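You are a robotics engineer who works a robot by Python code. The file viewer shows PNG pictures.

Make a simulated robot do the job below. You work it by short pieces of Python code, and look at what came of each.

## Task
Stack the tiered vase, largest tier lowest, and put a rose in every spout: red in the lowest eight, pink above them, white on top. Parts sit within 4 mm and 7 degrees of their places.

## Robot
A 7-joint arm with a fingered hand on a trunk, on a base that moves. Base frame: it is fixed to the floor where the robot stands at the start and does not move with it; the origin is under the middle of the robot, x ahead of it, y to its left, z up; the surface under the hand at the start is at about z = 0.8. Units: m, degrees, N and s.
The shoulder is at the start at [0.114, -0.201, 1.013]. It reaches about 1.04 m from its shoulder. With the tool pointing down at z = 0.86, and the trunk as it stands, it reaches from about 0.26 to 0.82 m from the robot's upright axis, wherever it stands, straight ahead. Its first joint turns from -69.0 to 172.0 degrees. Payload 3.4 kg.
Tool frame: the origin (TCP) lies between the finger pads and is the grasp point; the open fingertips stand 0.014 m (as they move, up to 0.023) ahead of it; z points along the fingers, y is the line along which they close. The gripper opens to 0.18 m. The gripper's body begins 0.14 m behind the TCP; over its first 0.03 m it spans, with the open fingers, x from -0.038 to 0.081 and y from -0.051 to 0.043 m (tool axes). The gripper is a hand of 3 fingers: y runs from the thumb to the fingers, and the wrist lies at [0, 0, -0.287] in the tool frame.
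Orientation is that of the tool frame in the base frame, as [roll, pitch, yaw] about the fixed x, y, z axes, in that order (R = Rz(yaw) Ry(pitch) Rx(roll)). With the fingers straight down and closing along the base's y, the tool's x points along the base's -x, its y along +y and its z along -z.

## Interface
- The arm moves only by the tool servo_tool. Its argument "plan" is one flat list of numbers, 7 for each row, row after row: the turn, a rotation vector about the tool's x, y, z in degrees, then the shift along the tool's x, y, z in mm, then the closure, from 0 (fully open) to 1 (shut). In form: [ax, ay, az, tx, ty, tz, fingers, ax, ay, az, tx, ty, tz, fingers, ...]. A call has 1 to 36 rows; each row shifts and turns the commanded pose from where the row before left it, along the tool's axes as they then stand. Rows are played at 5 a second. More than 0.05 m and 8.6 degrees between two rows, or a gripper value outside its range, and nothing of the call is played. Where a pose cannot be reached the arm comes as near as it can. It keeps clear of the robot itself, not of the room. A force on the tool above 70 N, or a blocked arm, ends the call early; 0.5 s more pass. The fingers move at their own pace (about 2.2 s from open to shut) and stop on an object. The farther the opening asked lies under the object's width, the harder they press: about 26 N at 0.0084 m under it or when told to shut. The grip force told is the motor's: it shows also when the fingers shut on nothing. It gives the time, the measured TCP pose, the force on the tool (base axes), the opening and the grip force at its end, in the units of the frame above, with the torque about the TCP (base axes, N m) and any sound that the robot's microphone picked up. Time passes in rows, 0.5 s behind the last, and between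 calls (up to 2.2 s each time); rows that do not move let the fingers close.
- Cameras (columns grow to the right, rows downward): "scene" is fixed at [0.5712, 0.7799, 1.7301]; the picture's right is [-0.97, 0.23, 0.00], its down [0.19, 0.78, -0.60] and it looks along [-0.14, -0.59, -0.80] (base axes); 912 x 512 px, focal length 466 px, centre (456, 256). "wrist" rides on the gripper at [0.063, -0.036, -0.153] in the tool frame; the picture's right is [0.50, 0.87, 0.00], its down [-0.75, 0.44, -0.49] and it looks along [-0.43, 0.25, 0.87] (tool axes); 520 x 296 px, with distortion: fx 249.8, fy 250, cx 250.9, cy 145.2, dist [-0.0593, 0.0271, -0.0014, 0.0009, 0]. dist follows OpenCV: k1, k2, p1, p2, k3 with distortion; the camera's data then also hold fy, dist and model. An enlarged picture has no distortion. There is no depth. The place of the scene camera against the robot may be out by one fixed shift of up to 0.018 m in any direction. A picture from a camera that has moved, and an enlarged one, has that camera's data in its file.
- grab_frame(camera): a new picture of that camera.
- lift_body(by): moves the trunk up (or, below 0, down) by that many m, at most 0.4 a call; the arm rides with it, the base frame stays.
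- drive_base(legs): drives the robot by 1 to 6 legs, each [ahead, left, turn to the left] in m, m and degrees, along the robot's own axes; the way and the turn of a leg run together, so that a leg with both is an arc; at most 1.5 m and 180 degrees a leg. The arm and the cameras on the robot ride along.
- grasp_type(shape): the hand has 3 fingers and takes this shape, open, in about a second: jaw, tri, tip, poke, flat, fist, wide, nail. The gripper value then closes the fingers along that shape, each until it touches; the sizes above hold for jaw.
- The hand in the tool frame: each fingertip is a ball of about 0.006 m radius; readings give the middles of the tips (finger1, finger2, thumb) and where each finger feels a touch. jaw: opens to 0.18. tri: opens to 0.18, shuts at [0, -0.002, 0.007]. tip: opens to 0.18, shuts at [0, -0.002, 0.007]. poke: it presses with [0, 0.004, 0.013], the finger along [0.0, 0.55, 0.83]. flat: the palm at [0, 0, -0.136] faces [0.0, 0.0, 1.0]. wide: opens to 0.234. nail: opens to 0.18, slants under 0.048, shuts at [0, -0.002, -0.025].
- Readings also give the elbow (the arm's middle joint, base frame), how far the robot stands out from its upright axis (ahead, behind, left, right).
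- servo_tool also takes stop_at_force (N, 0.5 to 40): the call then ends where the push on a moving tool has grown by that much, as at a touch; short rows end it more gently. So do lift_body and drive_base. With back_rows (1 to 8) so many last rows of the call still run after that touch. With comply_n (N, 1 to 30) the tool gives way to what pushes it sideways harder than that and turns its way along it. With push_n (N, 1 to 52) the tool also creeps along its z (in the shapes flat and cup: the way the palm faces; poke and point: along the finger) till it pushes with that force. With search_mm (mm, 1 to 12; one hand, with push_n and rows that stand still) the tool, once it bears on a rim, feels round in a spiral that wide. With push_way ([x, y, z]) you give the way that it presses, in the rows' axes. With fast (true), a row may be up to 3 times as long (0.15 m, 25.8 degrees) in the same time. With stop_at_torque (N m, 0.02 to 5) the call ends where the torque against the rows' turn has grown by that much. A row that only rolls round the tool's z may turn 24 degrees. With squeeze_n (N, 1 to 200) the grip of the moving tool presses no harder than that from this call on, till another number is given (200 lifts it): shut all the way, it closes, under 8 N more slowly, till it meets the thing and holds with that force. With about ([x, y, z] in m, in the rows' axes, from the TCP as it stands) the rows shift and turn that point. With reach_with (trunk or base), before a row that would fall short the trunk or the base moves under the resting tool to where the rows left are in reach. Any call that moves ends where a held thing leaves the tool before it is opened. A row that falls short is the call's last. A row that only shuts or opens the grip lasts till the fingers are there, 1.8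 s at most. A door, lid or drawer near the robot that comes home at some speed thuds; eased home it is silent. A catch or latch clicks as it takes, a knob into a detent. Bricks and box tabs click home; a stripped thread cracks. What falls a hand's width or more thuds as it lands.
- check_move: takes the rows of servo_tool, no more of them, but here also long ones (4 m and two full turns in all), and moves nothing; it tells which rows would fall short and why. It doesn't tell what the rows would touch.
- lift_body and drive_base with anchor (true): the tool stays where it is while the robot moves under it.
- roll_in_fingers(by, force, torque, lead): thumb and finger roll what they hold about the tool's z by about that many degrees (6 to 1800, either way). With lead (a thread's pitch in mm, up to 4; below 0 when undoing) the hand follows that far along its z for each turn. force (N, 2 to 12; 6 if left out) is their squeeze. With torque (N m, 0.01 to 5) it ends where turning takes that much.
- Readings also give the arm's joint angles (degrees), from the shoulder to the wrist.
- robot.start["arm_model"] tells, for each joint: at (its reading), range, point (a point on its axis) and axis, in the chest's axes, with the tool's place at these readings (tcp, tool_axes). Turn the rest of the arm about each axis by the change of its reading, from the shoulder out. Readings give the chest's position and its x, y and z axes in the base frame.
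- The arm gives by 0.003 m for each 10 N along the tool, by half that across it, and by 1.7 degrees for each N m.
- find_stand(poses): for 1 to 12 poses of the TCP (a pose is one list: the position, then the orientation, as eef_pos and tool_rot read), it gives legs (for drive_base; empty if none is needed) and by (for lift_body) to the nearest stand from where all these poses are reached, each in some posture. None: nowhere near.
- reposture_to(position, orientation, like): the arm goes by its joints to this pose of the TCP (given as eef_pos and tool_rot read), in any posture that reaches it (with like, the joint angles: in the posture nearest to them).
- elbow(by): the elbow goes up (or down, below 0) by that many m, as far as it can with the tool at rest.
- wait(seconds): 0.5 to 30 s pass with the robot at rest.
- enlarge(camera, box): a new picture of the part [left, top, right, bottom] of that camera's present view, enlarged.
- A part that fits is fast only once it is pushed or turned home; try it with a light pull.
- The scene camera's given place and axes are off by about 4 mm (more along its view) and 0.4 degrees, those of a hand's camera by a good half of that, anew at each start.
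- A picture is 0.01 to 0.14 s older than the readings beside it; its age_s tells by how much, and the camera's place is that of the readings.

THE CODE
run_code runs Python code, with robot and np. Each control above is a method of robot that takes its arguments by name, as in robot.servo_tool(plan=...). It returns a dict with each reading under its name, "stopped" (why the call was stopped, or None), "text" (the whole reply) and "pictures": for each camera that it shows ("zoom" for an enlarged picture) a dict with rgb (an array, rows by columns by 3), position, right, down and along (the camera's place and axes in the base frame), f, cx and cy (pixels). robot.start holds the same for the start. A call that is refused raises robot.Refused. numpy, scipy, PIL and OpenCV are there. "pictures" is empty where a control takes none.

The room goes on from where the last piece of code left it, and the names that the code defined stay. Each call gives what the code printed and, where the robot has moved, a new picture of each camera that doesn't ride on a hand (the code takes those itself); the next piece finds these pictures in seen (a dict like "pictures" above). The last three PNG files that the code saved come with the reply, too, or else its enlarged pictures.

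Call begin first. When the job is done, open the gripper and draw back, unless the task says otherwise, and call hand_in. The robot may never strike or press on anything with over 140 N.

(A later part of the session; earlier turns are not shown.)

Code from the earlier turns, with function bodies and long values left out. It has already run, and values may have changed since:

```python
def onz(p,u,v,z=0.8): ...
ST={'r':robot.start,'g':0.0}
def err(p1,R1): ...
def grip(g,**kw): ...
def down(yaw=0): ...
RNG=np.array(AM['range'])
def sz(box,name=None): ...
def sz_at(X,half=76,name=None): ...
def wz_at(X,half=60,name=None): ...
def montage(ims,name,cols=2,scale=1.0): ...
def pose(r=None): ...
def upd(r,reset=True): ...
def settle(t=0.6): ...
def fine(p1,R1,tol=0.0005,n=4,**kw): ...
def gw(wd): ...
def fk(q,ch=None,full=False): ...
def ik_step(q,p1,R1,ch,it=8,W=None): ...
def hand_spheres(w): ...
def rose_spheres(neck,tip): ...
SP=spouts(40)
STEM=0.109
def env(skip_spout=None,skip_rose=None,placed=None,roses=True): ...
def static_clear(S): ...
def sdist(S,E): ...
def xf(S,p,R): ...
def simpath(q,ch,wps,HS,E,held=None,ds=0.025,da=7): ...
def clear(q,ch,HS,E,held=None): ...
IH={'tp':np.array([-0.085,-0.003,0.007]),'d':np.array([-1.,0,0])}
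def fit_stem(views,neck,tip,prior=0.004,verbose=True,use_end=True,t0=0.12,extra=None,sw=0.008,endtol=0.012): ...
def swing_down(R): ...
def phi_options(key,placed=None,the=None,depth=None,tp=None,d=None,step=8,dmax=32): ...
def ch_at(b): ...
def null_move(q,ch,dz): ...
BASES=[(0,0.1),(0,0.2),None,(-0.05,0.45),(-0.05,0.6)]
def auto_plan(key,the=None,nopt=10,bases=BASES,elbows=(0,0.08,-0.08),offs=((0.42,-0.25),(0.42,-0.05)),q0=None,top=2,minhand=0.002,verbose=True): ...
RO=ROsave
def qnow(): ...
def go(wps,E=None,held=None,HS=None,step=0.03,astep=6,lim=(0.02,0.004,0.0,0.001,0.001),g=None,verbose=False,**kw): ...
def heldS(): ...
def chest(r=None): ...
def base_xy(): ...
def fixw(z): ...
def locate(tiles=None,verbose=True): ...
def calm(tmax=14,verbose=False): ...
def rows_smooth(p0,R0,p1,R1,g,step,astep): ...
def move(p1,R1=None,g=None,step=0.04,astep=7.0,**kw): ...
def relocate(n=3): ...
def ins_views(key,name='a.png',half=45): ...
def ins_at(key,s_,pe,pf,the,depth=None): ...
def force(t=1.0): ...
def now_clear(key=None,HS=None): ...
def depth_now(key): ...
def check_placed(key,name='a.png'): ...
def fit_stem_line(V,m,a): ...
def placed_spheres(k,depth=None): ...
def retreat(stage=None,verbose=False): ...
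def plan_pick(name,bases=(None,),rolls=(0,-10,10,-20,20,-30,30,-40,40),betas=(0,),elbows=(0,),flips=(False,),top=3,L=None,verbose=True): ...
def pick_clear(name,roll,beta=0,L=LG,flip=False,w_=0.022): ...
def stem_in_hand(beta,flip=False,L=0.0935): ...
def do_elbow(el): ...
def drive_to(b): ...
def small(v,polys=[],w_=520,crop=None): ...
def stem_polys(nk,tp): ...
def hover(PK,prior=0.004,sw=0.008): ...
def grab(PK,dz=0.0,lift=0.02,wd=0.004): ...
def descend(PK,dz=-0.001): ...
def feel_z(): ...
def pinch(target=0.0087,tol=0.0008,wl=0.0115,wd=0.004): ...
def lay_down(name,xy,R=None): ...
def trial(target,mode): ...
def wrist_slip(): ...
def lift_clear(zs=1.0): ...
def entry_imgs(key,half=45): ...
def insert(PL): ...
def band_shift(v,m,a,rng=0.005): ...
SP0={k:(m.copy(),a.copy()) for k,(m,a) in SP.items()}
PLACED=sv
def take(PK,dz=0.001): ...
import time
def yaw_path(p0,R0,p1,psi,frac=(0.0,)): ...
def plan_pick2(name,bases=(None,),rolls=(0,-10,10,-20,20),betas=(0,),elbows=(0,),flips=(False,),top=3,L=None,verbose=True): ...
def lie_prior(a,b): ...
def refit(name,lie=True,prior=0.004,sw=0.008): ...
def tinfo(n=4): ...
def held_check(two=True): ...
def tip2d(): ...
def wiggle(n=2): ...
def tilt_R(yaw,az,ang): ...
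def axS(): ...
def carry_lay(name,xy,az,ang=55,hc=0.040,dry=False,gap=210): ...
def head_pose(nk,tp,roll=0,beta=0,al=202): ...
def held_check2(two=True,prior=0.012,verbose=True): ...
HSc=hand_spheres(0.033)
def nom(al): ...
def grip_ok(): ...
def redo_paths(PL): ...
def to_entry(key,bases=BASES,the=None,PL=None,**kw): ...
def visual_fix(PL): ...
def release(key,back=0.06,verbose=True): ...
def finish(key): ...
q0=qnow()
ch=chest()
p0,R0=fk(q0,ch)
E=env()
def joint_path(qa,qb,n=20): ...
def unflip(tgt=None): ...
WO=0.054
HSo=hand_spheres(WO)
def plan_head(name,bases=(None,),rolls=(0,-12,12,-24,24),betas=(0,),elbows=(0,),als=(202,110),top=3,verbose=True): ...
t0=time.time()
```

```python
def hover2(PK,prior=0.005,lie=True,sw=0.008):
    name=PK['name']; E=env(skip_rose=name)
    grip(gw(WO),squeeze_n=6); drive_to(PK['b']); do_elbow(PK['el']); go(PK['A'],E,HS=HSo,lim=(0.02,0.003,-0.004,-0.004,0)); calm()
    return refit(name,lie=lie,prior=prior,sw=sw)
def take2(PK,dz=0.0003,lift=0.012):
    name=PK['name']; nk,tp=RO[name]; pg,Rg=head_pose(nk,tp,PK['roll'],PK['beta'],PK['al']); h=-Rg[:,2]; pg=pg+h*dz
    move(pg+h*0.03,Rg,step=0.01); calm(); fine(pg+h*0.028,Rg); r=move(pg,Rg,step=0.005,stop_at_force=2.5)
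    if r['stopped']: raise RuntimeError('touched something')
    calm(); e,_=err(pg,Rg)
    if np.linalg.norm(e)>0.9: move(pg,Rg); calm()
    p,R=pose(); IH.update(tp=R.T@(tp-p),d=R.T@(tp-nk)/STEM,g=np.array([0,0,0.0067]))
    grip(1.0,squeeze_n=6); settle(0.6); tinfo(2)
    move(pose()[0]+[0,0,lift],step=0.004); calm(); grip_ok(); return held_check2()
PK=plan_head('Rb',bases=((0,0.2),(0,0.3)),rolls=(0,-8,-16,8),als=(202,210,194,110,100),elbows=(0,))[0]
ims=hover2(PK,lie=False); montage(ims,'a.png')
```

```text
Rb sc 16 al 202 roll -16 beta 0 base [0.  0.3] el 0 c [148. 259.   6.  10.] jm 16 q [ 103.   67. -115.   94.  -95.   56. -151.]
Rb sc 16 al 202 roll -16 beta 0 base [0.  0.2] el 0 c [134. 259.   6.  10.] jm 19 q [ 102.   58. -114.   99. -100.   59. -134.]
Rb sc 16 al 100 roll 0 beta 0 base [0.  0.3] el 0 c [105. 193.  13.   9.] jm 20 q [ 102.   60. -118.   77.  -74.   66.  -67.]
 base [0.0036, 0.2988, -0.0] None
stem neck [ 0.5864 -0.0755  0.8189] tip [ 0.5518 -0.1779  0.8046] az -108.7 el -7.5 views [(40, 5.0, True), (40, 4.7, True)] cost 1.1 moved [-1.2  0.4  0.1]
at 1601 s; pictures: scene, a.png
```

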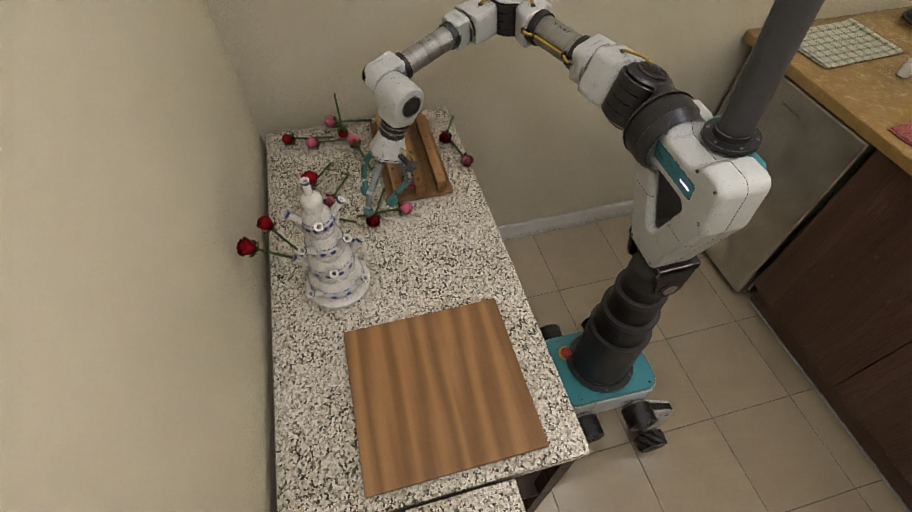

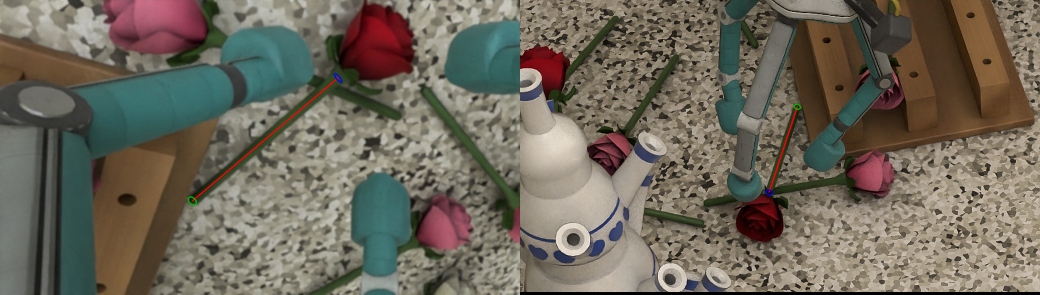

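```python
def head_clear(name,roll,beta=0,al=202,w_=None):
    nk,tp=RO[name]; pg,Rg=head_pose(nk,tp,roll,beta,al); o={}
    H=np.vstack([xf(hand_spheres(w_ or WO),pg-Rg[:,2]*b,Rg) for b in (0,0.01,0.025,0.05)]+[xf(hand_spheres(0.034),pg,Rg)]); wl,tb=static_clear(H)
    o={'wall':wl.min(),'table':tb.min(),'vase':sdist(H,env(roses=False))}
    for n_,(a_,b_) in RO.items():
        if n_!=name:
            d=sdist(H,rose_spheres(a_,b_))
            if d<0.015: o[n_]=d
    return {k:int(round(v*1000)) for k,v in o.items()}
ims=refit('Pa',lie=True)
for roll in (-16,-10,-5,0): print(roll,head_clear('Rb',roll))
montage(ims,'a.png')
```

```text
stem neck [ 0.5292 -0.0798  0.8153] tip [ 0.637  -0.0906  0.803 ] az -5.7 el -6.5 views [(19, 5.0, True), (26, 4.7, True)] cost 1.1 moved [ 1.2  1.6 -3. ]
-16 {'wall': 266, 'table': 5, 'vase': 51, 'Pa': 11}
-10 {'wall': 262, 'table': 8, 'vase': 49, 'Pa': 9}
-5 {'wall': 256, 'table': 10, 'vase': 47, 'Pa': 7}
0 {'wall': 247, 'table': 12, 'vase': 46, 'Pa': 5}
at 1601 s; pictures: a.png
```

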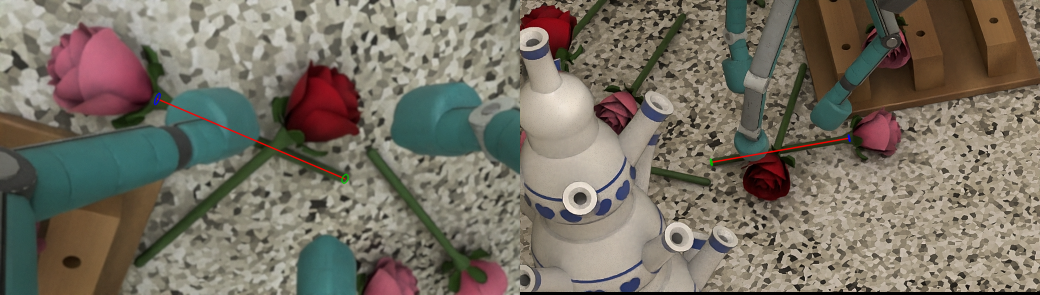

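```python
PK['roll']=-12; ims=take2(PK); montage(ims,'a.png')
```

```text
tips [[19.0, 11.2, 7.3], [-19.8, 11.3, 6.8], [0.2, -19.3, 7.3]] touch [[15.0, 8.7, 7.4], [-16.3, 9.8, 6.8], [-1.2, -15.3, 7.8]] w 0.0292 gf 6.2
 tips [[18.0, 10.8, 6.7], [-19.8, 11.3, 6.8], [0.2, -19.3, 7.3]] touch [[14.2, 10.0, 7.2], [-15.7, 10.1, 6.9], [-0.7, -14.8, 7.7]] w 0.0295 gf 6.0
 in hand tip [-122.6  -47.2   11.9] d [-0.929 -0.368  0.039] centre [-0.5  1.1  6.7] change [-0.7  2.5  4.5] 2 2 1.2
at 1637 s; pictures: scene, a.png
```

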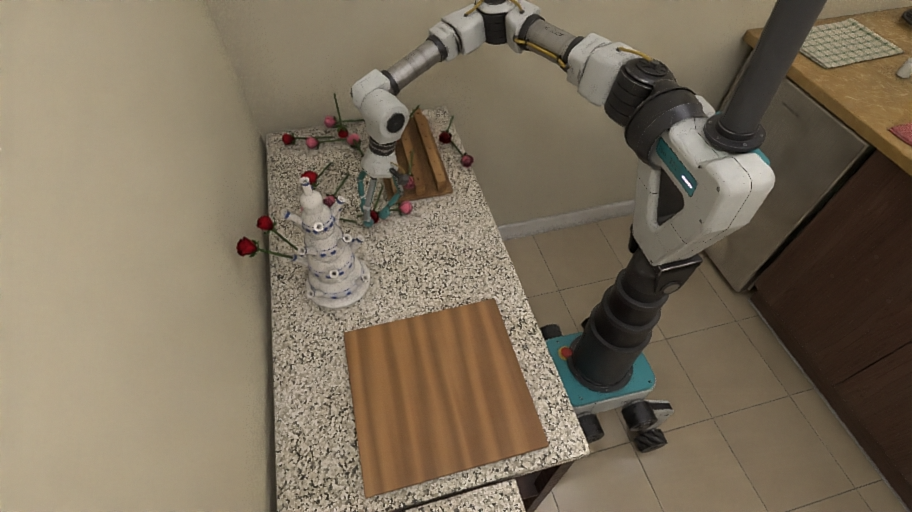

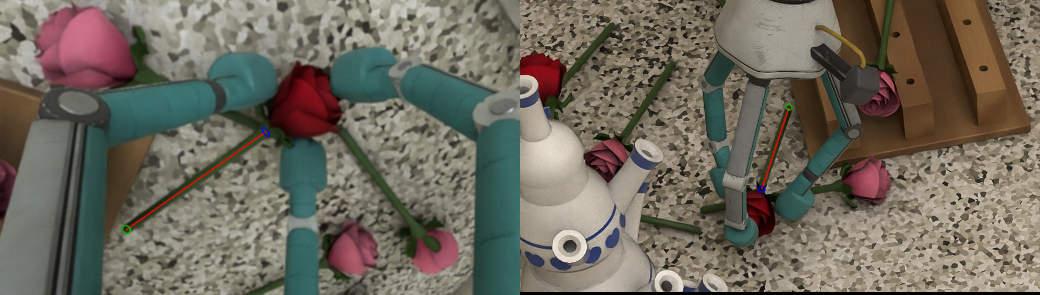

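```python
RO.pop('Rb'); lift_clear(); key=(1,2); PL=to_entry(key); visual_fix(PL); ims=PL['ims']+entry_imgs(key); montage(ims,'a.png')
```

```text
lift c [170. 271.  71.  62.  23.] jm 15
(1, 2) sc 16 phi -72 -72 base [-0.05  0.45] el 0 of (0.42, -0.25) c [146. 247.  97.  33.  27.] ins [146. 247.  97.  33.] jm 7 q [ 108.   43. -132.  109. -156.  101.   55.]
 base [-0.0487, 0.4432, -0.1] None
 tips [[17.3, 11.5, 6.5], [-19.7, 11.7, 6.7], [0.2, -19.3, 7.3]] touch [[13.8, 9.0, 6.7], [-16.2, 10.0, 6.9], [-1.2, -14.8, 8.7]] w 0.0303 gf 4.3
 tips [[17.3, 11.5, 6.5], [-20.0, 12.0, 6.9], [0.2, -19.3, 7.3]] touch [[13.6, 8.8, 6.4], [-16.2, 9.9, 7.0], [-1.0, -15.0, 8.8]] w 0.0303 gf 4.6
 in hand tip [-123.9  -47.7   19.8] d [-0.931 -0.358  0.073] centre [-1.5 -0.6 10.3] change [-1.3 -0.4  7.9] 2 2 4.4
 in hand tip [-123.4  -46.5   19.8] d [-0.934 -0.35   0.075] centre [-0.6 -0.4 10. ] change [ 0.5  1.1 -0. ] 2 2 3.5
 clear [164. 265. 129.  51.] q [ 114.2   50.2 -133.3  113.1 -156.8   96.3   51.6]
 stem lateral 0.7; mouth shift (array([0. , 0.2]), 0.8)
at 1694 s; pictures: scene, a.png
```

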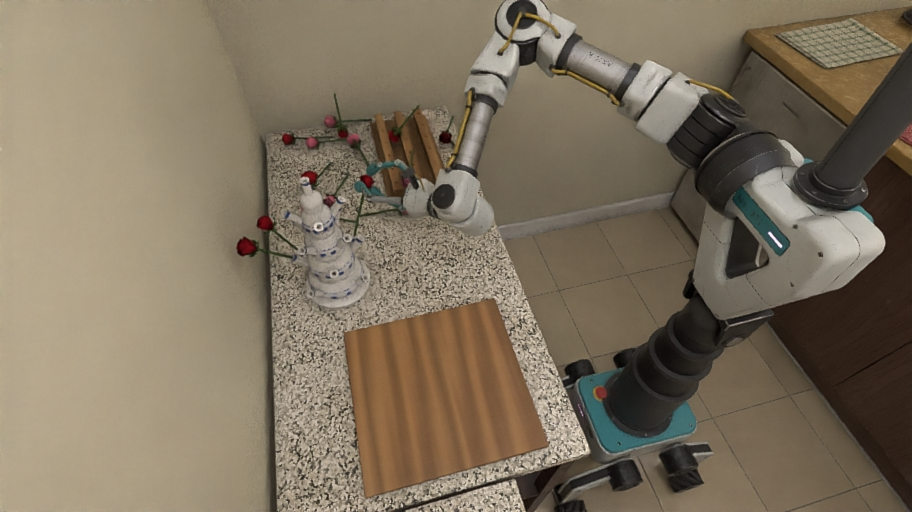

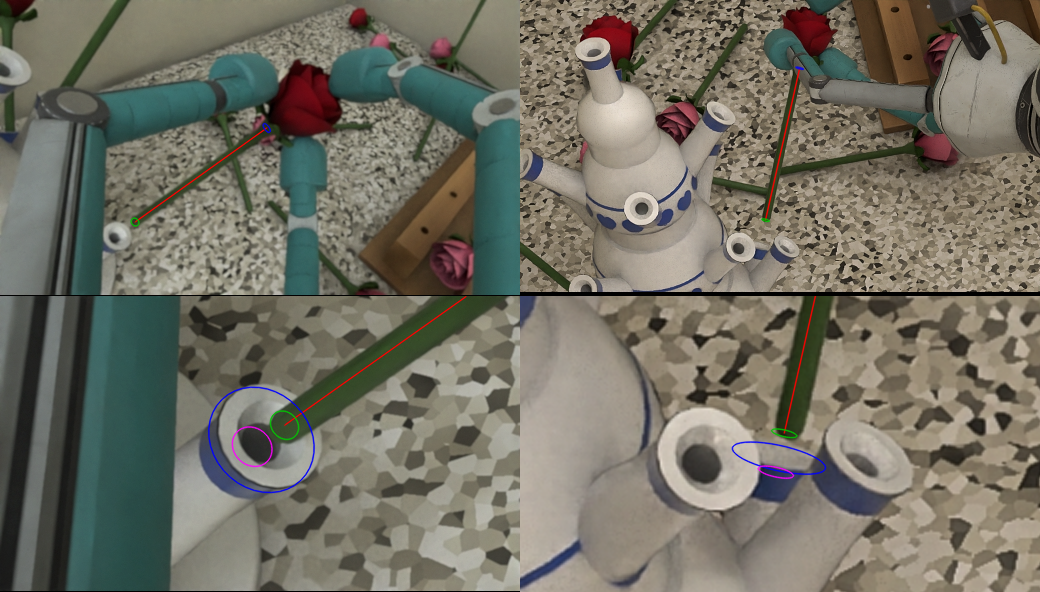

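```python
def put(PL):
    key=PL['key']; ok=insert(PL); ims=entry_imgs(key)
    if ok:
        ims+=finish(key); montage(ims,'a.png'); SP[key]=SP0[key]; retreat(); unflip()
    else: montage(ims,'a.png')
    return ok
put(PL)
```

```text
bottom at 32.2 axial 1.57 lateral 0.14 clear [154. 250. 100.  36.]
 placed: views 2 off axis 4.8 deg tilt 43.2
 retreat c [ 174.  299.  120.   57. 1000.] jm 5
at 1728 s; pictures: scene, a.png
```

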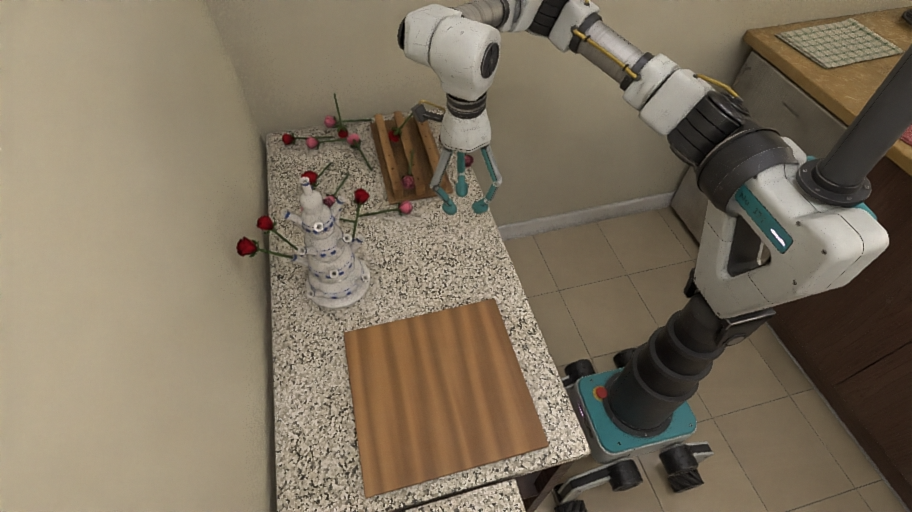

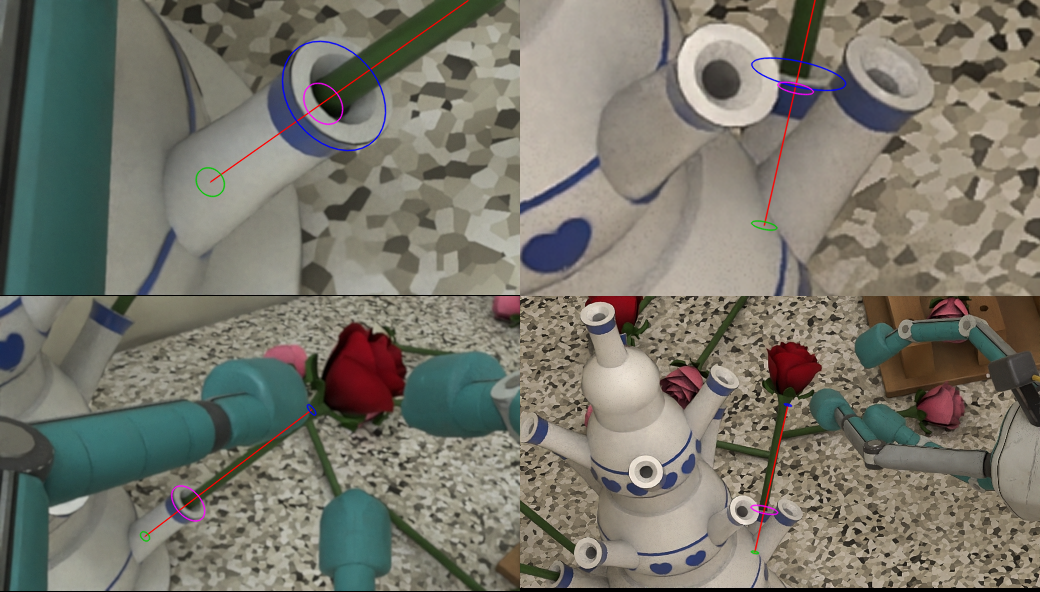

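```python
v=sz([600,100,912,400]); 
for uv in ((672,205),(740,290),(912,440),(520,236),(660,207)):
    s=seen['scene']; print(uv,onz(s,uv[0],uv[1],0.0).round(2))
res=plan_head('Rh',bases=((0,0.25),(-0.1,0.25),(-0.15,0.15),(-0.15,0.05),(-0.2,0.25)),als=(202,110),rolls=(0,-12,12,-24),elbows=(0,0.08),top=8)
```

```text
(672, 205) [-0.88 -0.55 -0.  ]
(740, 290) [-0.91 -0.01 -0.  ]
(912, 440) [-1.13  0.7   0.  ]
(520, 236) [-0.06 -0.54  0.  ]
(660, 207) [-0.81 -0.55  0.  ]
Rh sc 12 al 110 roll -24 beta 0 base [-0.1   0.25] el 0 c [ 70. 146.   4.  13.] jm 18 q [ 115.  108. -124.   97.  -94.   52.  -94.]
Rh sc 12 al 110 roll -24 beta 0 base [-0.2   0.25] el 0 c [ 70. 146.   4.  13.] jm 21 q [  99.   90. -116.   84.  -84.   44.  -93.]
Rh sc 12 al 110 roll -24 beta 0 base [0.   0.25] el 0 c [ 73. 146.   4.  13.] jm 11 q [ 128.  130. -121.  107. -103.   69. -104.]
Rh sc 11 al 110 roll -24 beta 0 base [-0.1   0.25] el 0.08 c [ 71. 146.   4.  13.] jm 9 q [ 153.  124. -138.   98. -111.   75. -100.]
Rh sc 9 al 110 roll -12 beta 0 base [0.   0.25] el 0 c [ 38. 124.   8.  14.] jm 10 q [ 123.  118. -122.   99.  -94.   74. -102.]
Rh sc 8 al 110 roll -12 beta 0 base [-0.2   0.25] el 0 c [ 38. 124.   8.  14.] jm 21 q [  94.   82. -110.   72.  -74.   58. -101.]
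Rh sc 8 al 110 roll -12 beta 0 base [-0.1   0.25] el 0 c [ 37. 124.   8.  14.] jm 17 q [ 108.   98. -120.   87.  -82.   61.  -99.]
Rh sc 7 al 110 roll -12 beta 0 base [-0.2   0.25] el 0.08 c [ 38. 124.   8.  14.] jm 8 q [ 117.   80. -139.   72.  -67.   54. -103.]
at 1728 s; pictures: 2130_zoom.png
```

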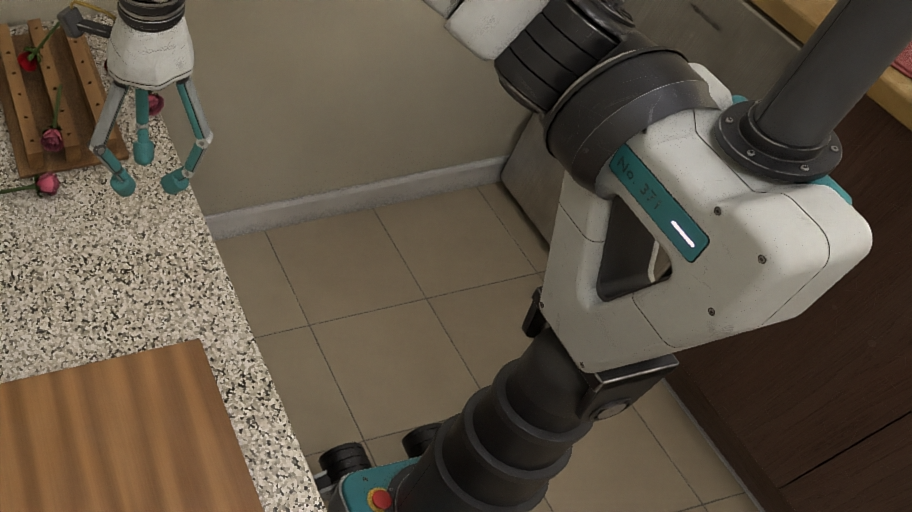

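```python
res=plan_head('Rh',bases=((-0.2,0.35),(-0.3,0.3),(-0.1,0.4),(-0.3,0.2),(-0.35,0.15),(-0.35,0.05),(-0.25,0.3)),als=(202,110),rolls=(0,-12,-20,-28),betas=(0,10,-10),elbows=(0,0.06),top=0)
for r in [r for r in res if r['q'][1]<82][:8]: print('sc %.0f'%(r['sc']*1000),'al',r['al'],'roll',r['roll'],'beta',r['beta'],'base',r['b'].round(2),'el',r['el'],'c',(r['c'][:4]*1000).round(0),'jm %.0f'%r['jm'],'q',r['q'].round(0))
```

```text
sc 15 al 202 roll 0 beta -10 base [-0.1  0.4] el 0 c [ 72. 125.  11.  20.] jm 18 q [  98.   80. -117.   48.  -73.   74.  146.]
sc 13 al 202 roll -12 beta 0 base [-0.2   0.35] el 0 c [ 46. 115.   9.  15.] jm 8 q [  93.   78. -115.   51.  -60.   61.  147.]
sc 13 al 202 roll 0 beta -10 base [-0.2   0.35] el 0 c [ 70. 125.  11.  20.] jm 8 q [  91.   66. -112.   36.  -70.   76.  149.]
sc 13 al 202 roll -12 beta -10 base [-0.2   0.35] el 0 c [ 92. 133.  11.  17.] jm 8 q [ 100.   77. -118.   57.  -75.   61.  161.]
sc 12 al 110 roll -12 beta 0 base [-0.2   0.35] el 0 c [ 46. 124.   8.  14.] jm 8 q [  87.   78. -106.   50.  -63.   62. -121.]
sc 12 al 110 roll 0 beta -10 base [-0.1  0.4] el 0 c [ 72. 140.   4.  12.] jm 16 q [  94.   80. -111.   48.  -75.   75. -122.]
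sc 12 al 110 roll -12 beta 0 base [-0.2   0.35] el 0.06 c [ 46. 124.   8.  14.] jm 8 q [ 103.   77. -129.   51.  -54.   59. -123.]
sc 12 al 110 roll -12 beta -10 base [-0.2   0.35] el 0 c [ 92. 153.  11.  11.] jm 8 q [  93.   77. -109.   57.  -78.   62. -107.]
at 1728 s; pictures: none, as the robot has not moved
```

```python
PK=[r for r in res if r['q'][1]<82][0]; ims=hover2(PK,lie=False,prior=0.006); ims+=refit('Ph',lie=False); print(head_clear('Rh',PK['roll'],PK['beta'],PK['al']),now_clear(HS=HSo)); montage(ims,'a.png')
```

```text
base [-0.0984, 0.3993, 0.1] None
stem neck [ 0.3294 -0.3609  0.8196] tip [ 0.2875 -0.4595  0.7994] az -113.0 el -10.7 views [(40, 5.2, True), (18, 4.0, True)] cost 0.6 moved [1.  2.2 0.6]
stem neck [ 0.3062 -0.2373  0.8194] tip [ 0.324  -0.3434  0.8016] az -80.5 el -9.4 views [(29, 5.1, True), (18, 4.2, True)] cost 14.1 moved [-8.6  5.1 -4.1]
{'wall': 127, 'table': 11, 'vase': 329, 'Ph': 13} [ 74. 127.  43.  40.]
at 1769 s; pictures: scene, a.png
```

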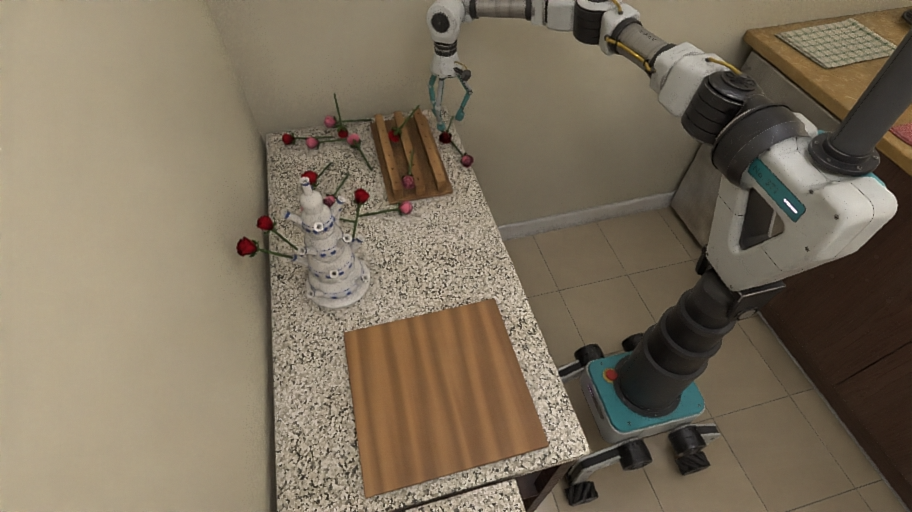

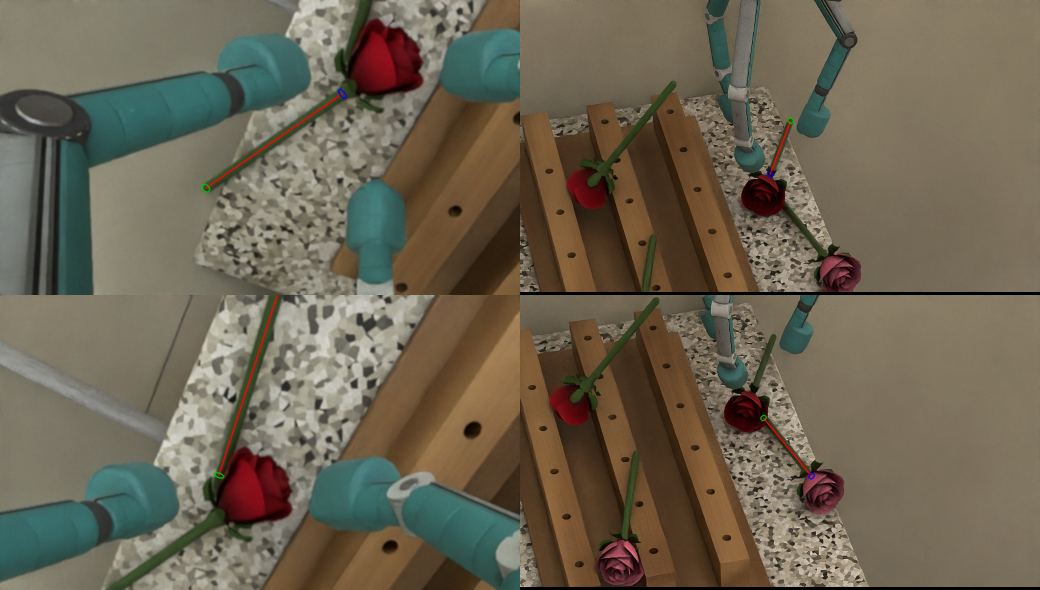

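```python
def multi_fit(name,offs=((0.05,0,0.0),(-0.04,0.02,0.0)),others=(),prior=0.006,scene=False):
    p,R=pose(); V={n_:[] for n_ in (name,)+tuple(others)}
    def shot():
        for n_ in V: V[n_].append(wz_at((RO[n_][0]+RO[n_][1])/2,130))
    shot()
    for o in offs:
        go([(p+o,R)],env(),HS=HSo,step=0.015); calm(); shot()
    go([(p,R)],env(),HS=HSo,step=0.015); calm(); ims=[]
    for n_ in V:
        if scene: V[n_].append(sz_at((RO[n_][0]+RO[n_][1])/2))
        RO[n_]=fit_stem(V[n_],*RO[n_],prior=prior); ims+=[small(v,stem_polys(*RO[n_])) for v in V[n_]]
    return ims
ims=multi_fit('Rh',offs=((0.05,0.0,0.025),(-0.05,0.03,0.0)),others=('Ph',)); montage(ims,'a.png',cols=3)
```

```text
stem neck [ 0.3301 -0.3592  0.8194] tip [ 0.2881 -0.4581  0.8013] az -113.1 el -9.6 views [(40, 5.2, True), (27, 5.1, True)] cost 0.4 moved [0.5 1.4 1.9]
stem neck [ 0.305  -0.2357  0.8178] tip [ 0.3247 -0.3418  0.803 ] az -79.5 el -7.8 views [(29, 5.2, True), (16, 5.4, False), (34, 5.2, False)] cost 0.8 moved [0.7 1.5 1.4]
at 1786 s; pictures: scene, a.png
```

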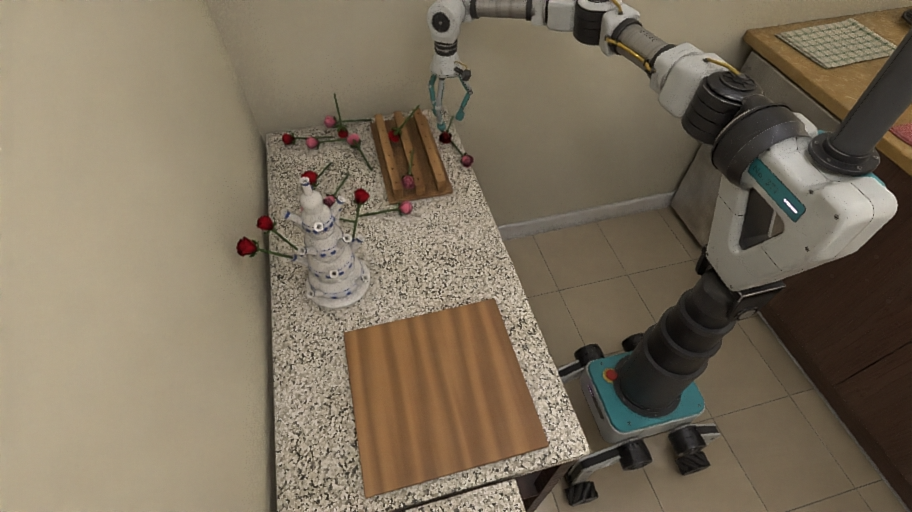

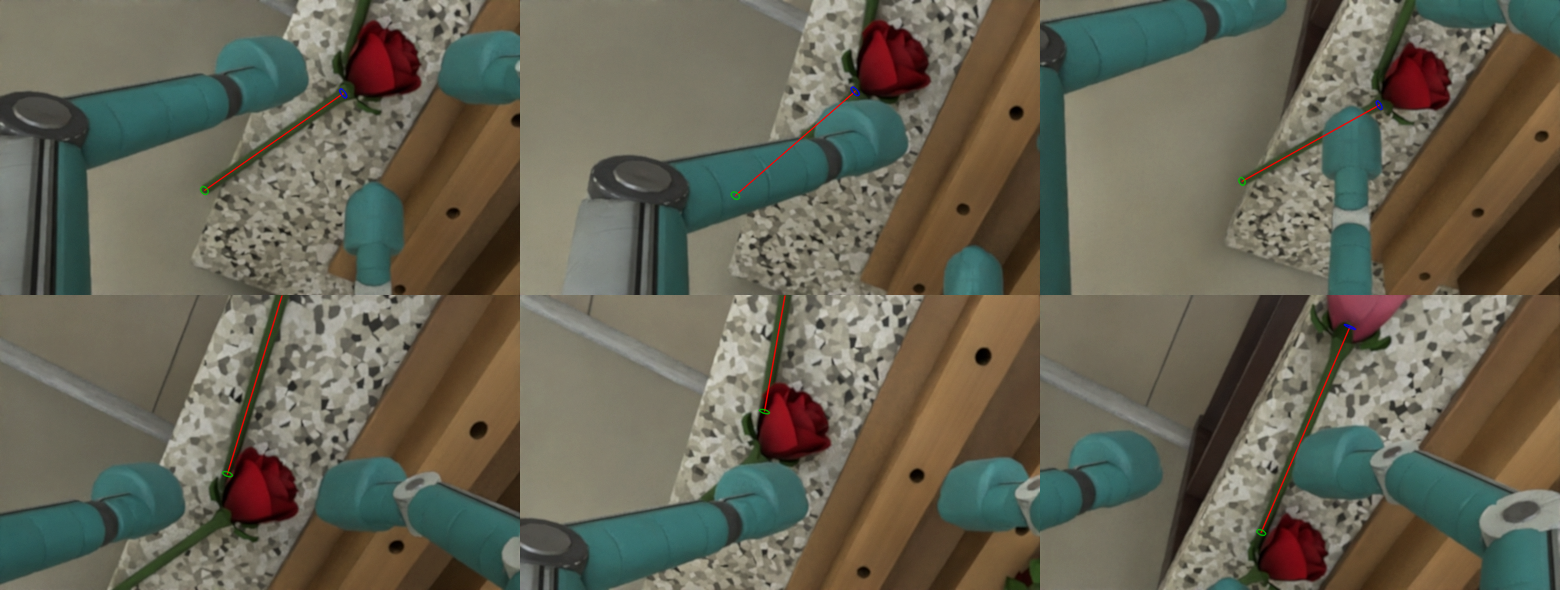

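```python
ims=take2(PK,dz=0.0); ims+=refit('Ph',lie=True); montage(ims,'a.png')
```

```text
tips [[17.7, 11.1, 7.7], [-18.9, 11.2, 7.5], [0.6, -19.7, 7.5]] touch [[14.9, 8.7, 8.3], [-14.7, 9.0, 8.2], [-1.0, -14.9, 7.8]] w 0.0292 gf 5.9
 tips [[17.7, 11.1, 7.7], [-18.9, 11.2, 7.5], [0.6, -19.7, 7.5]] touch [[14.8, 10.1, 7.8], [-14.9, 9.8, 8.2], [-2.1, -14.3, 8.1]] w 0.0282 gf 6.1
 in hand tip [-119.8  -49.5   29.8] d [-0.911 -0.373  0.175] centre [ 0.  -0.4  6.8] change [ 0.8 -0.9  0.1] 2 2 0.4
stem neck [ 0.3051 -0.2377  0.8164] tip [ 0.3249 -0.3441  0.8032] az -79.5 el -6.9 views [(31, 5.3, False), (16, 4.0, False)] cost 2.8 moved [ 0.2 -2.2  0.2]
at 1810 s; pictures: scene, a.png
```

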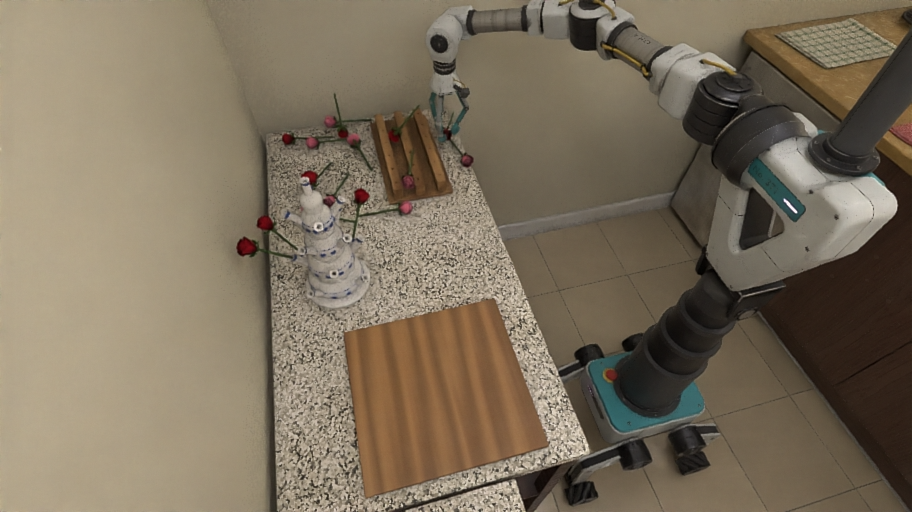

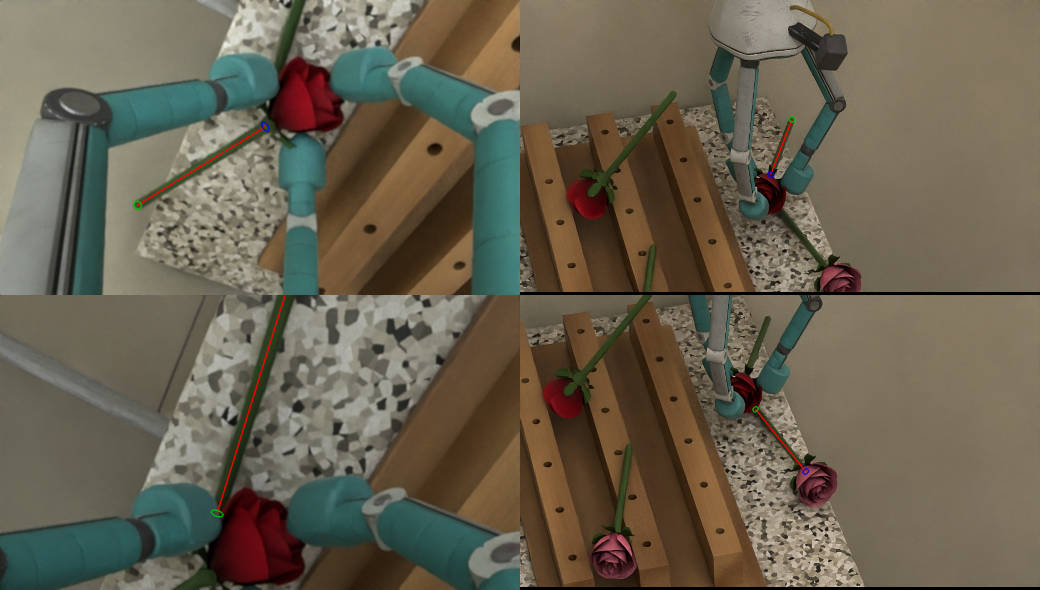

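```python
RO.pop('Rh'); lift_clear(); calm(); grip_ok(); print(qnow())
import itertools
rest=[(2,2),(2,1),(1,1),(1,0)]
for k in rest:
    for pl in ([],[x for x in rest if x!=k]):
        o=phi_options(k,placed=list(PLACED)+pl,tp=nom(199)[0],d=nom(199)[1],step=8,dmax=0)
        print(k,len(pl),' '.join('%d:%d'%(x[2],x[0]*1000) for x in sorted(o,key=lambda x:x[2]) if x[0]>0.004))
BASES=[(0,0.1),(0,0.2),(0,0.3),(-0.05,0.45),(-0.05,0.6),(-0.05,0.75),(-0.15,0.3),(-0.15,0.55)]
t0=time.time(); r10=auto_plan((1,0),bases=BASES,top=3); print(time.time()-t0)
```

```text
Traceback (most recent call last):
  File "code154", line 1, in <module>
    RO.pop('Rh'); lift_clear(); calm(); grip_ok(); print(qnow())
                  ~~~~~~~~~~^^
  File "code105", line 18, in lift_clear
    print(' lift c',(best_[2]*1000).round(0),'jm %.0f'%best_[3]); go(best_[1],E,heldS(),lim=(0.02,0.003,-0.002,-0.003,-0.006))
                     ~~~~~^^^
TypeError: 'NoneType' object is not subscriptable
at 1810 s; pictures: none, as the robot has not moved
```

```python
def lift_clear():
    p,R=pose(); E=env(); best_=None; q,_=ik_step(qnow(),p,R,chest()); b=base_xy(); G=heldS()
    for up in (0.06,0.11,0.17):
      for hb in (0,0.04):
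        for S in ([0.47,b[1]-0.25,1.07],[0.45,b[1]-0.1,1.07]):
          for dpsi in (0,-70,70):
            W=[(p+[0,0,up]-R[:,2]*hb,R),(np.array(S),down(swing_down(R)+dpsi))]; r=simpath(q,chest(),W,HSc,E,G)
            if r['ok']:
                c=r['C'][1:].min(0); sc=min(c[0]-0.02,c[1:].min(),r['jm']*0.003)+0.2*min(r['C'][3:,1:].min(),0.05)+0.0001*min(r['jm'],25)-0.00001*abs(r['q'][6])-0.002*up
                if best_ is None or sc>best_[0]: best_=(sc,W,c,r['jm'])
    print(' lift c',(best_[2]*1000).round(0),'jm %.0f'%best_[3]); go(best_[1],E,G,lim=(0.02,0.003,-0.002,-0.003,-0.006),step=0.03,astep=6)
lift_clear(); calm(); grip_ok(); print(qnow())
rest=[(2,2),(2,1),(1,1),(1,0)]
for k in rest:
    for pl in ([],[x for x in rest if x!=k]):
        o=phi_options(k,placed=list(PLACED)+pl,tp=nom(199)[0],d=nom(199)[1],step=8,dmax=0)
        print(k,len(pl),' '.join('%d:%d'%(x[2],x[0]*1000) for x in sorted(o,key=lambda x:x[2]) if x[0]>0.004))
BASES=[(0,0.1),(0,0.2),(0,0.3),(-0.05,0.45),(-0.05,0.6),(-0.05,0.75),(-0.15,0.3),(-0.15,0.55)]
t0=time.time(); r10=auto_plan((1,0),bases=BASES,top=3); print(time.time()-t0)
```

```text
lift c [ 82. 136.  48.  46.  45.] jm 14
 tips [[17.7, 11.1, 7.7], [-18.9, 11.2, 7.5], [0.6, -19.7, 7.5]] touch [[13.7, 10.2, 8.0], [-14.9, 10.3, 8.0], [-1.2, -14.0, 8.5]] w 0.0274 gf 6.3
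[108.9  49.8 -94.1  84.3 -80.7  99.2 146.1]
(2, 2) 0 -112:48 -104:44 -96:40 -88:37 -80:35 -72:28 -64:18 -56:8 48:8 56:18 64:15 72:14 80:17 88:23 96:23 104:20 112:10
(2, 2) 3 -112:26 -104:23 -96:18 -88:8 -64:5 -56:8 48:8 56:18 64:15 72:14 80:17 88:23 96:23 104:20 112:10
(2, 1) 0 48:8 56:18 64:15 72:14 80:17 88:23 96:29 104:35 112:41
(2, 1) 3 48:8 56:18 64:15 72:14 80:17 88:23 96:23 104:20 112:10
(1, 1) 0 -104:22 -96:41 -88:24 48:8 56:19 64:16 72:14 80:17 88:22 96:29 104:26
(1, 1) 3 -104:10 88:4 96:15 104:24
(1, 0) 0 48:8 56:19 64:16 72:14 80:17 88:22 96:29 104:18
(1, 0) 3 88:4 96:15 104:18
(1, 0) sc 36 phi 72 72 base [-0.15  0.55] el 0.08 of (0.42, -0.05) c [174.  44. 107.  35.  32.] ins [174.  48. 107.  35.] jm 16 q [ 100.   17. -131.   55. -144.   54.  -44.]
(1, 0) sc 34 phi 72 88 base [-0.15  0.55] el 0.08 of (0.42, -0.05) c [123.  44.  95.  41.  32.] ins [123.  48.  95.  41.] jm 15 q [  90.    3. -131.   33. -146.   65.  -40.]
(1, 0) sc 33 phi 64 80 base [-0.05  0.45] el 0.08 of (0.42, -0.05) c [149.  43. 103.  36.  26.] ins [149.  48. 103.  36.] jm 16 q [ 101.    9. -130.   72. -145.   82.  -31.]
11.29106616973877
at 1821 s; pictures: scene
```

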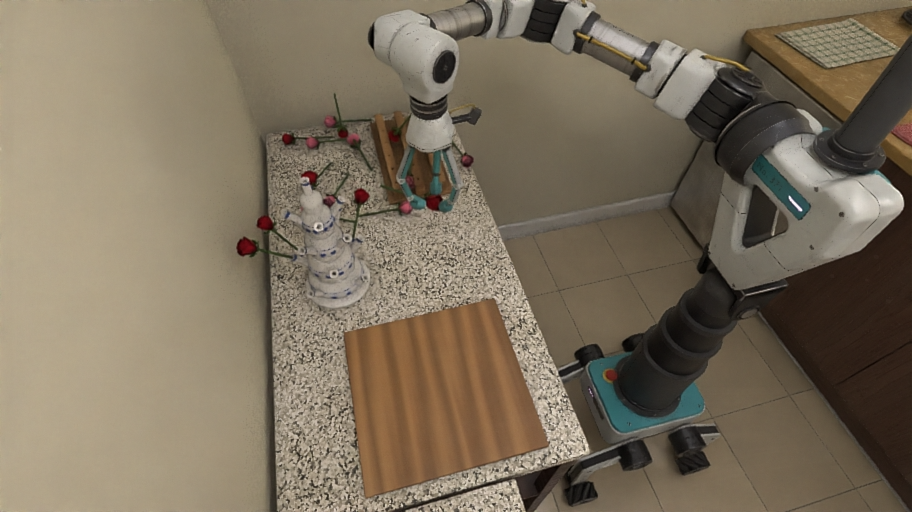

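```python
key=(1,0); PL=to_entry(key,PL=r10[0]); visual_fix(PL); ims=PL['ims']+entry_imgs(key); montage(ims,'a.png'); tinfo(2)
```

```text
base [-0.1517, 0.5422, 0.0] None
 tips [[18.2, 11.2, 7.3], [-18.9, 11.3, 7.1], [-0.5, -19.1, 7.2]] touch [[13.7, 9.3, 8.2], [-15.2, 10.0, 7.4], [-1.3, -15.0, 7.9]] w 0.0285 gf 5.8
 tips [[18.2, 11.2, 7.3], [-18.9, 11.3, 7.1], [-0.3, -17.7, 7.8]] touch [[14.0, 9.2, 8.1], [-15.8, 10.6, 7.8], [-0.8, -14.6, 8.3]] w 0.0287 gf 6.2
 in hand tip [-120.9  -47.7   34. ] d [-0.913 -0.361  0.189] centre [-0.8 -0.3  9.2] change [-1.1  1.7  4.2] 2 2 4.2
 in hand tip [-121.   -47.4   34.3] d [-0.913 -0.364  0.186] centre [-1.   0.4  9.8] change [-0.1  0.3  0.3] 2 2 3.8
 clear [191.  51. 141.  55.] q [  96.3   12.  -126.3   41.4 -140.4   50.1  -52.4]
 stem lateral -2.4; mouth shift (array([-0.9, -1.4]), 0.7)
 tips [[18.1, 10.6, 7.4], [-18.5, 11.2, 7.2], [-0.9, -17.5, 7.6]] touch [[14.5, 9.9, 7.8], [-15.2, 10.0, 7.4], [-0.9, -14.4, 8.4]] w 0.0289 gf 6.3
at 1896 s; pictures: scene, a.png
```

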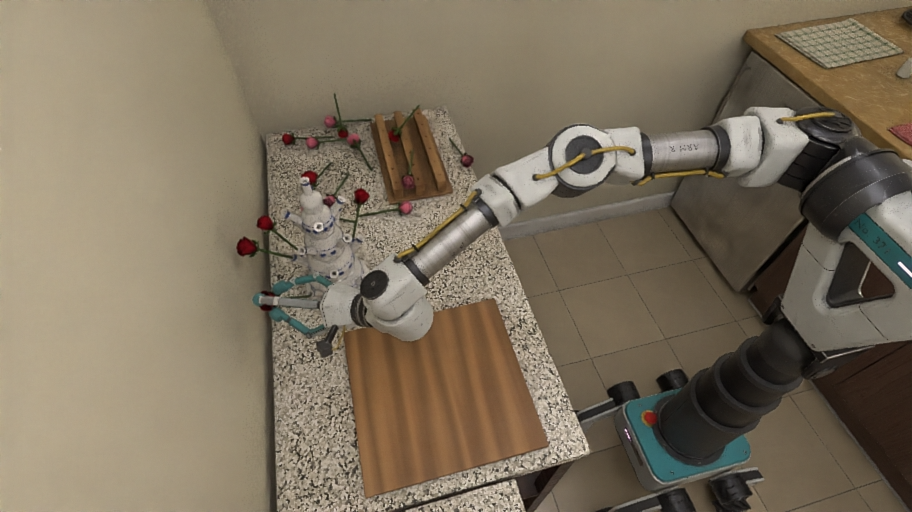

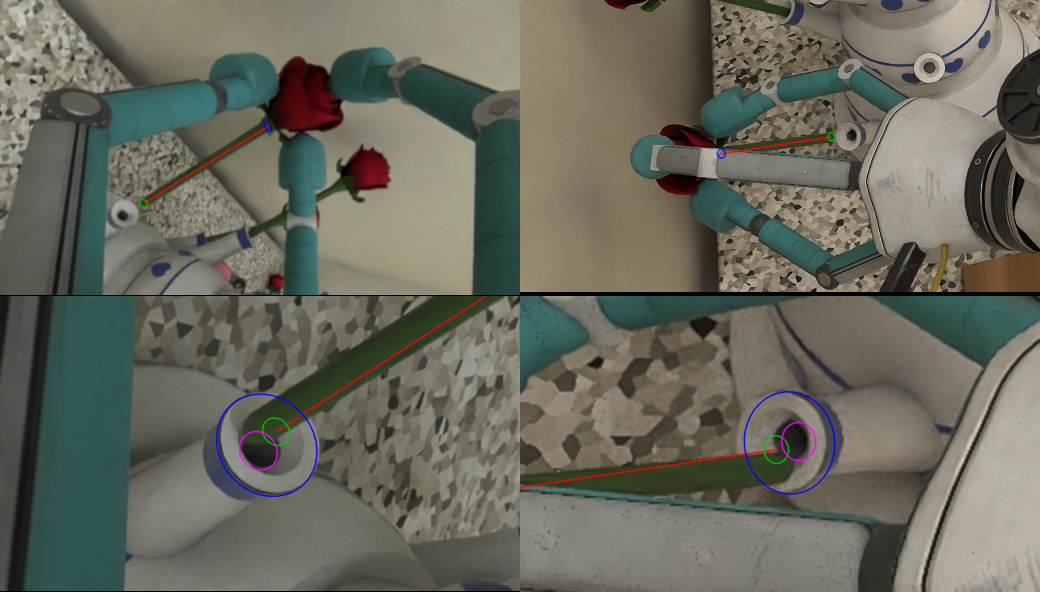

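```python
a=SP[key][1]; print(force(1.0)); move(pose()[0]+a*0.005,step=0.002); calm(); SP[key]=SP0[key]
ims=held_check2(prior=0.006); settle(3); held_check2(prior=0.006); tinfo(2)
p1,R1=ins_at(key,0.007,PL['pe'],PL['pf'],None); move(p1,R1,step=0.002,astep=1); calm(); held_check2(prior=0.006)
ims+=entry_imgs(key); montage(ims,'a.png')
```

```text
[ 0.33  0.34 -0.41]
 in hand tip [-120.4  -47.9   32.2] d [-0.914 -0.362  0.186] centre [-0.3 -0.4  7.7] change [ 1.5 -2.5 -1.1] 2 2 1.7
 in hand tip [-120.3  -47.9   32.2] d [-0.913 -0.362  0.187] centre [-0.3 -0.3  7.7] change [0.1 0.  0.1] 2 2 1.6
 tips [[18.1, 10.6, 7.4], [-18.7, 11.4, 6.1], [-0.9, -17.5, 7.6]] touch [[14.2, 9.0, 7.8], [-15.2, 10.8, 6.8], [-1.2, -13.6, 7.6]] w 0.0289 gf 5.7
 in hand tip [-123.1  -47.2   33.4] d [-0.916 -0.362  0.17 ] centre [-2.6  0.4 11. ] change [-2.8  0.7  1.1] 2 2 7.0
at 1913 s; pictures: scene, a.png
```

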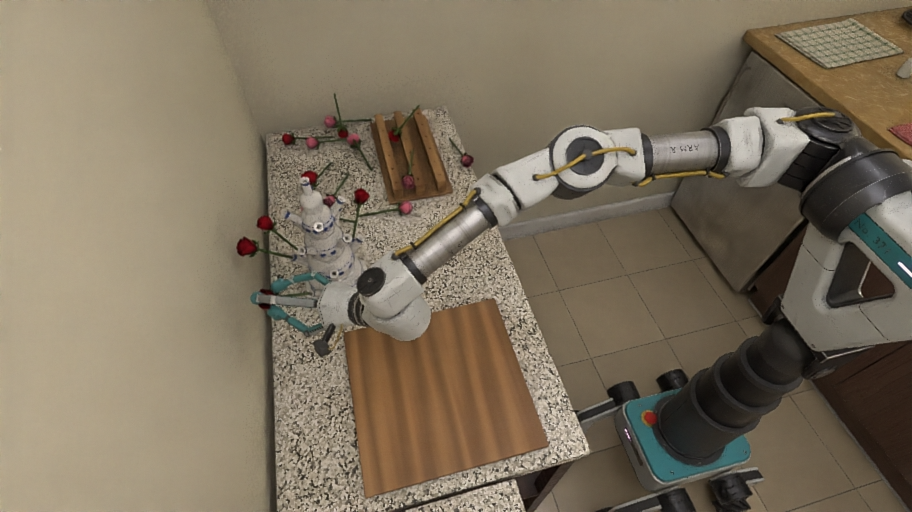

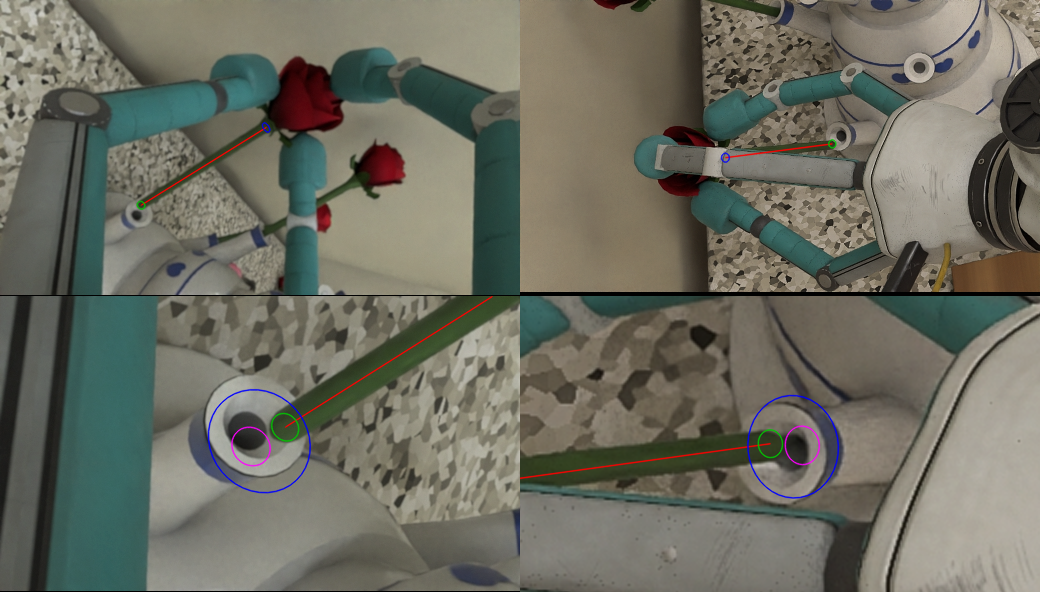

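```python
def visual_fix(PL,recheck=True):
    key=PL['key']
    if recheck: held_check2(prior=0.003)
    p,R=pose(); m,a=SP[key]; tp_=p+R@IH['tp']
    z=wz_at((m+tp_)/2,45); bs=band_shift(z,m,a)
    if bs and bs[1]>0.6 and np.linalg.norm(bs[2])<0.0035:
        dm=bs[0]; dm=dm-a*(dm@a); SP[key]=(m+dm,a)
    print(' mouth shift',None if not bs else ((bs[2]*1000).round(1),round(bs[1],2)))
    p1,R1=ins_at(key,0.005,PL['pe'],PL['pf'],PL['the']); move(p1,R1,step=0.002,astep=1); calm()
visual_fix(PL); ims=entry_imgs(key); montage(ims,'a.png')
```

```text
in hand tip [-123.2  -47.2   33.7] d [-0.916 -0.362  0.172] centre [-2.7  0.4 11. ] change [-0.   0.   0.3] 2 2 6.6
 mouth shift (array([-1. , -2.3]), 0.65)
at 1915 s; pictures: scene, a.png
```

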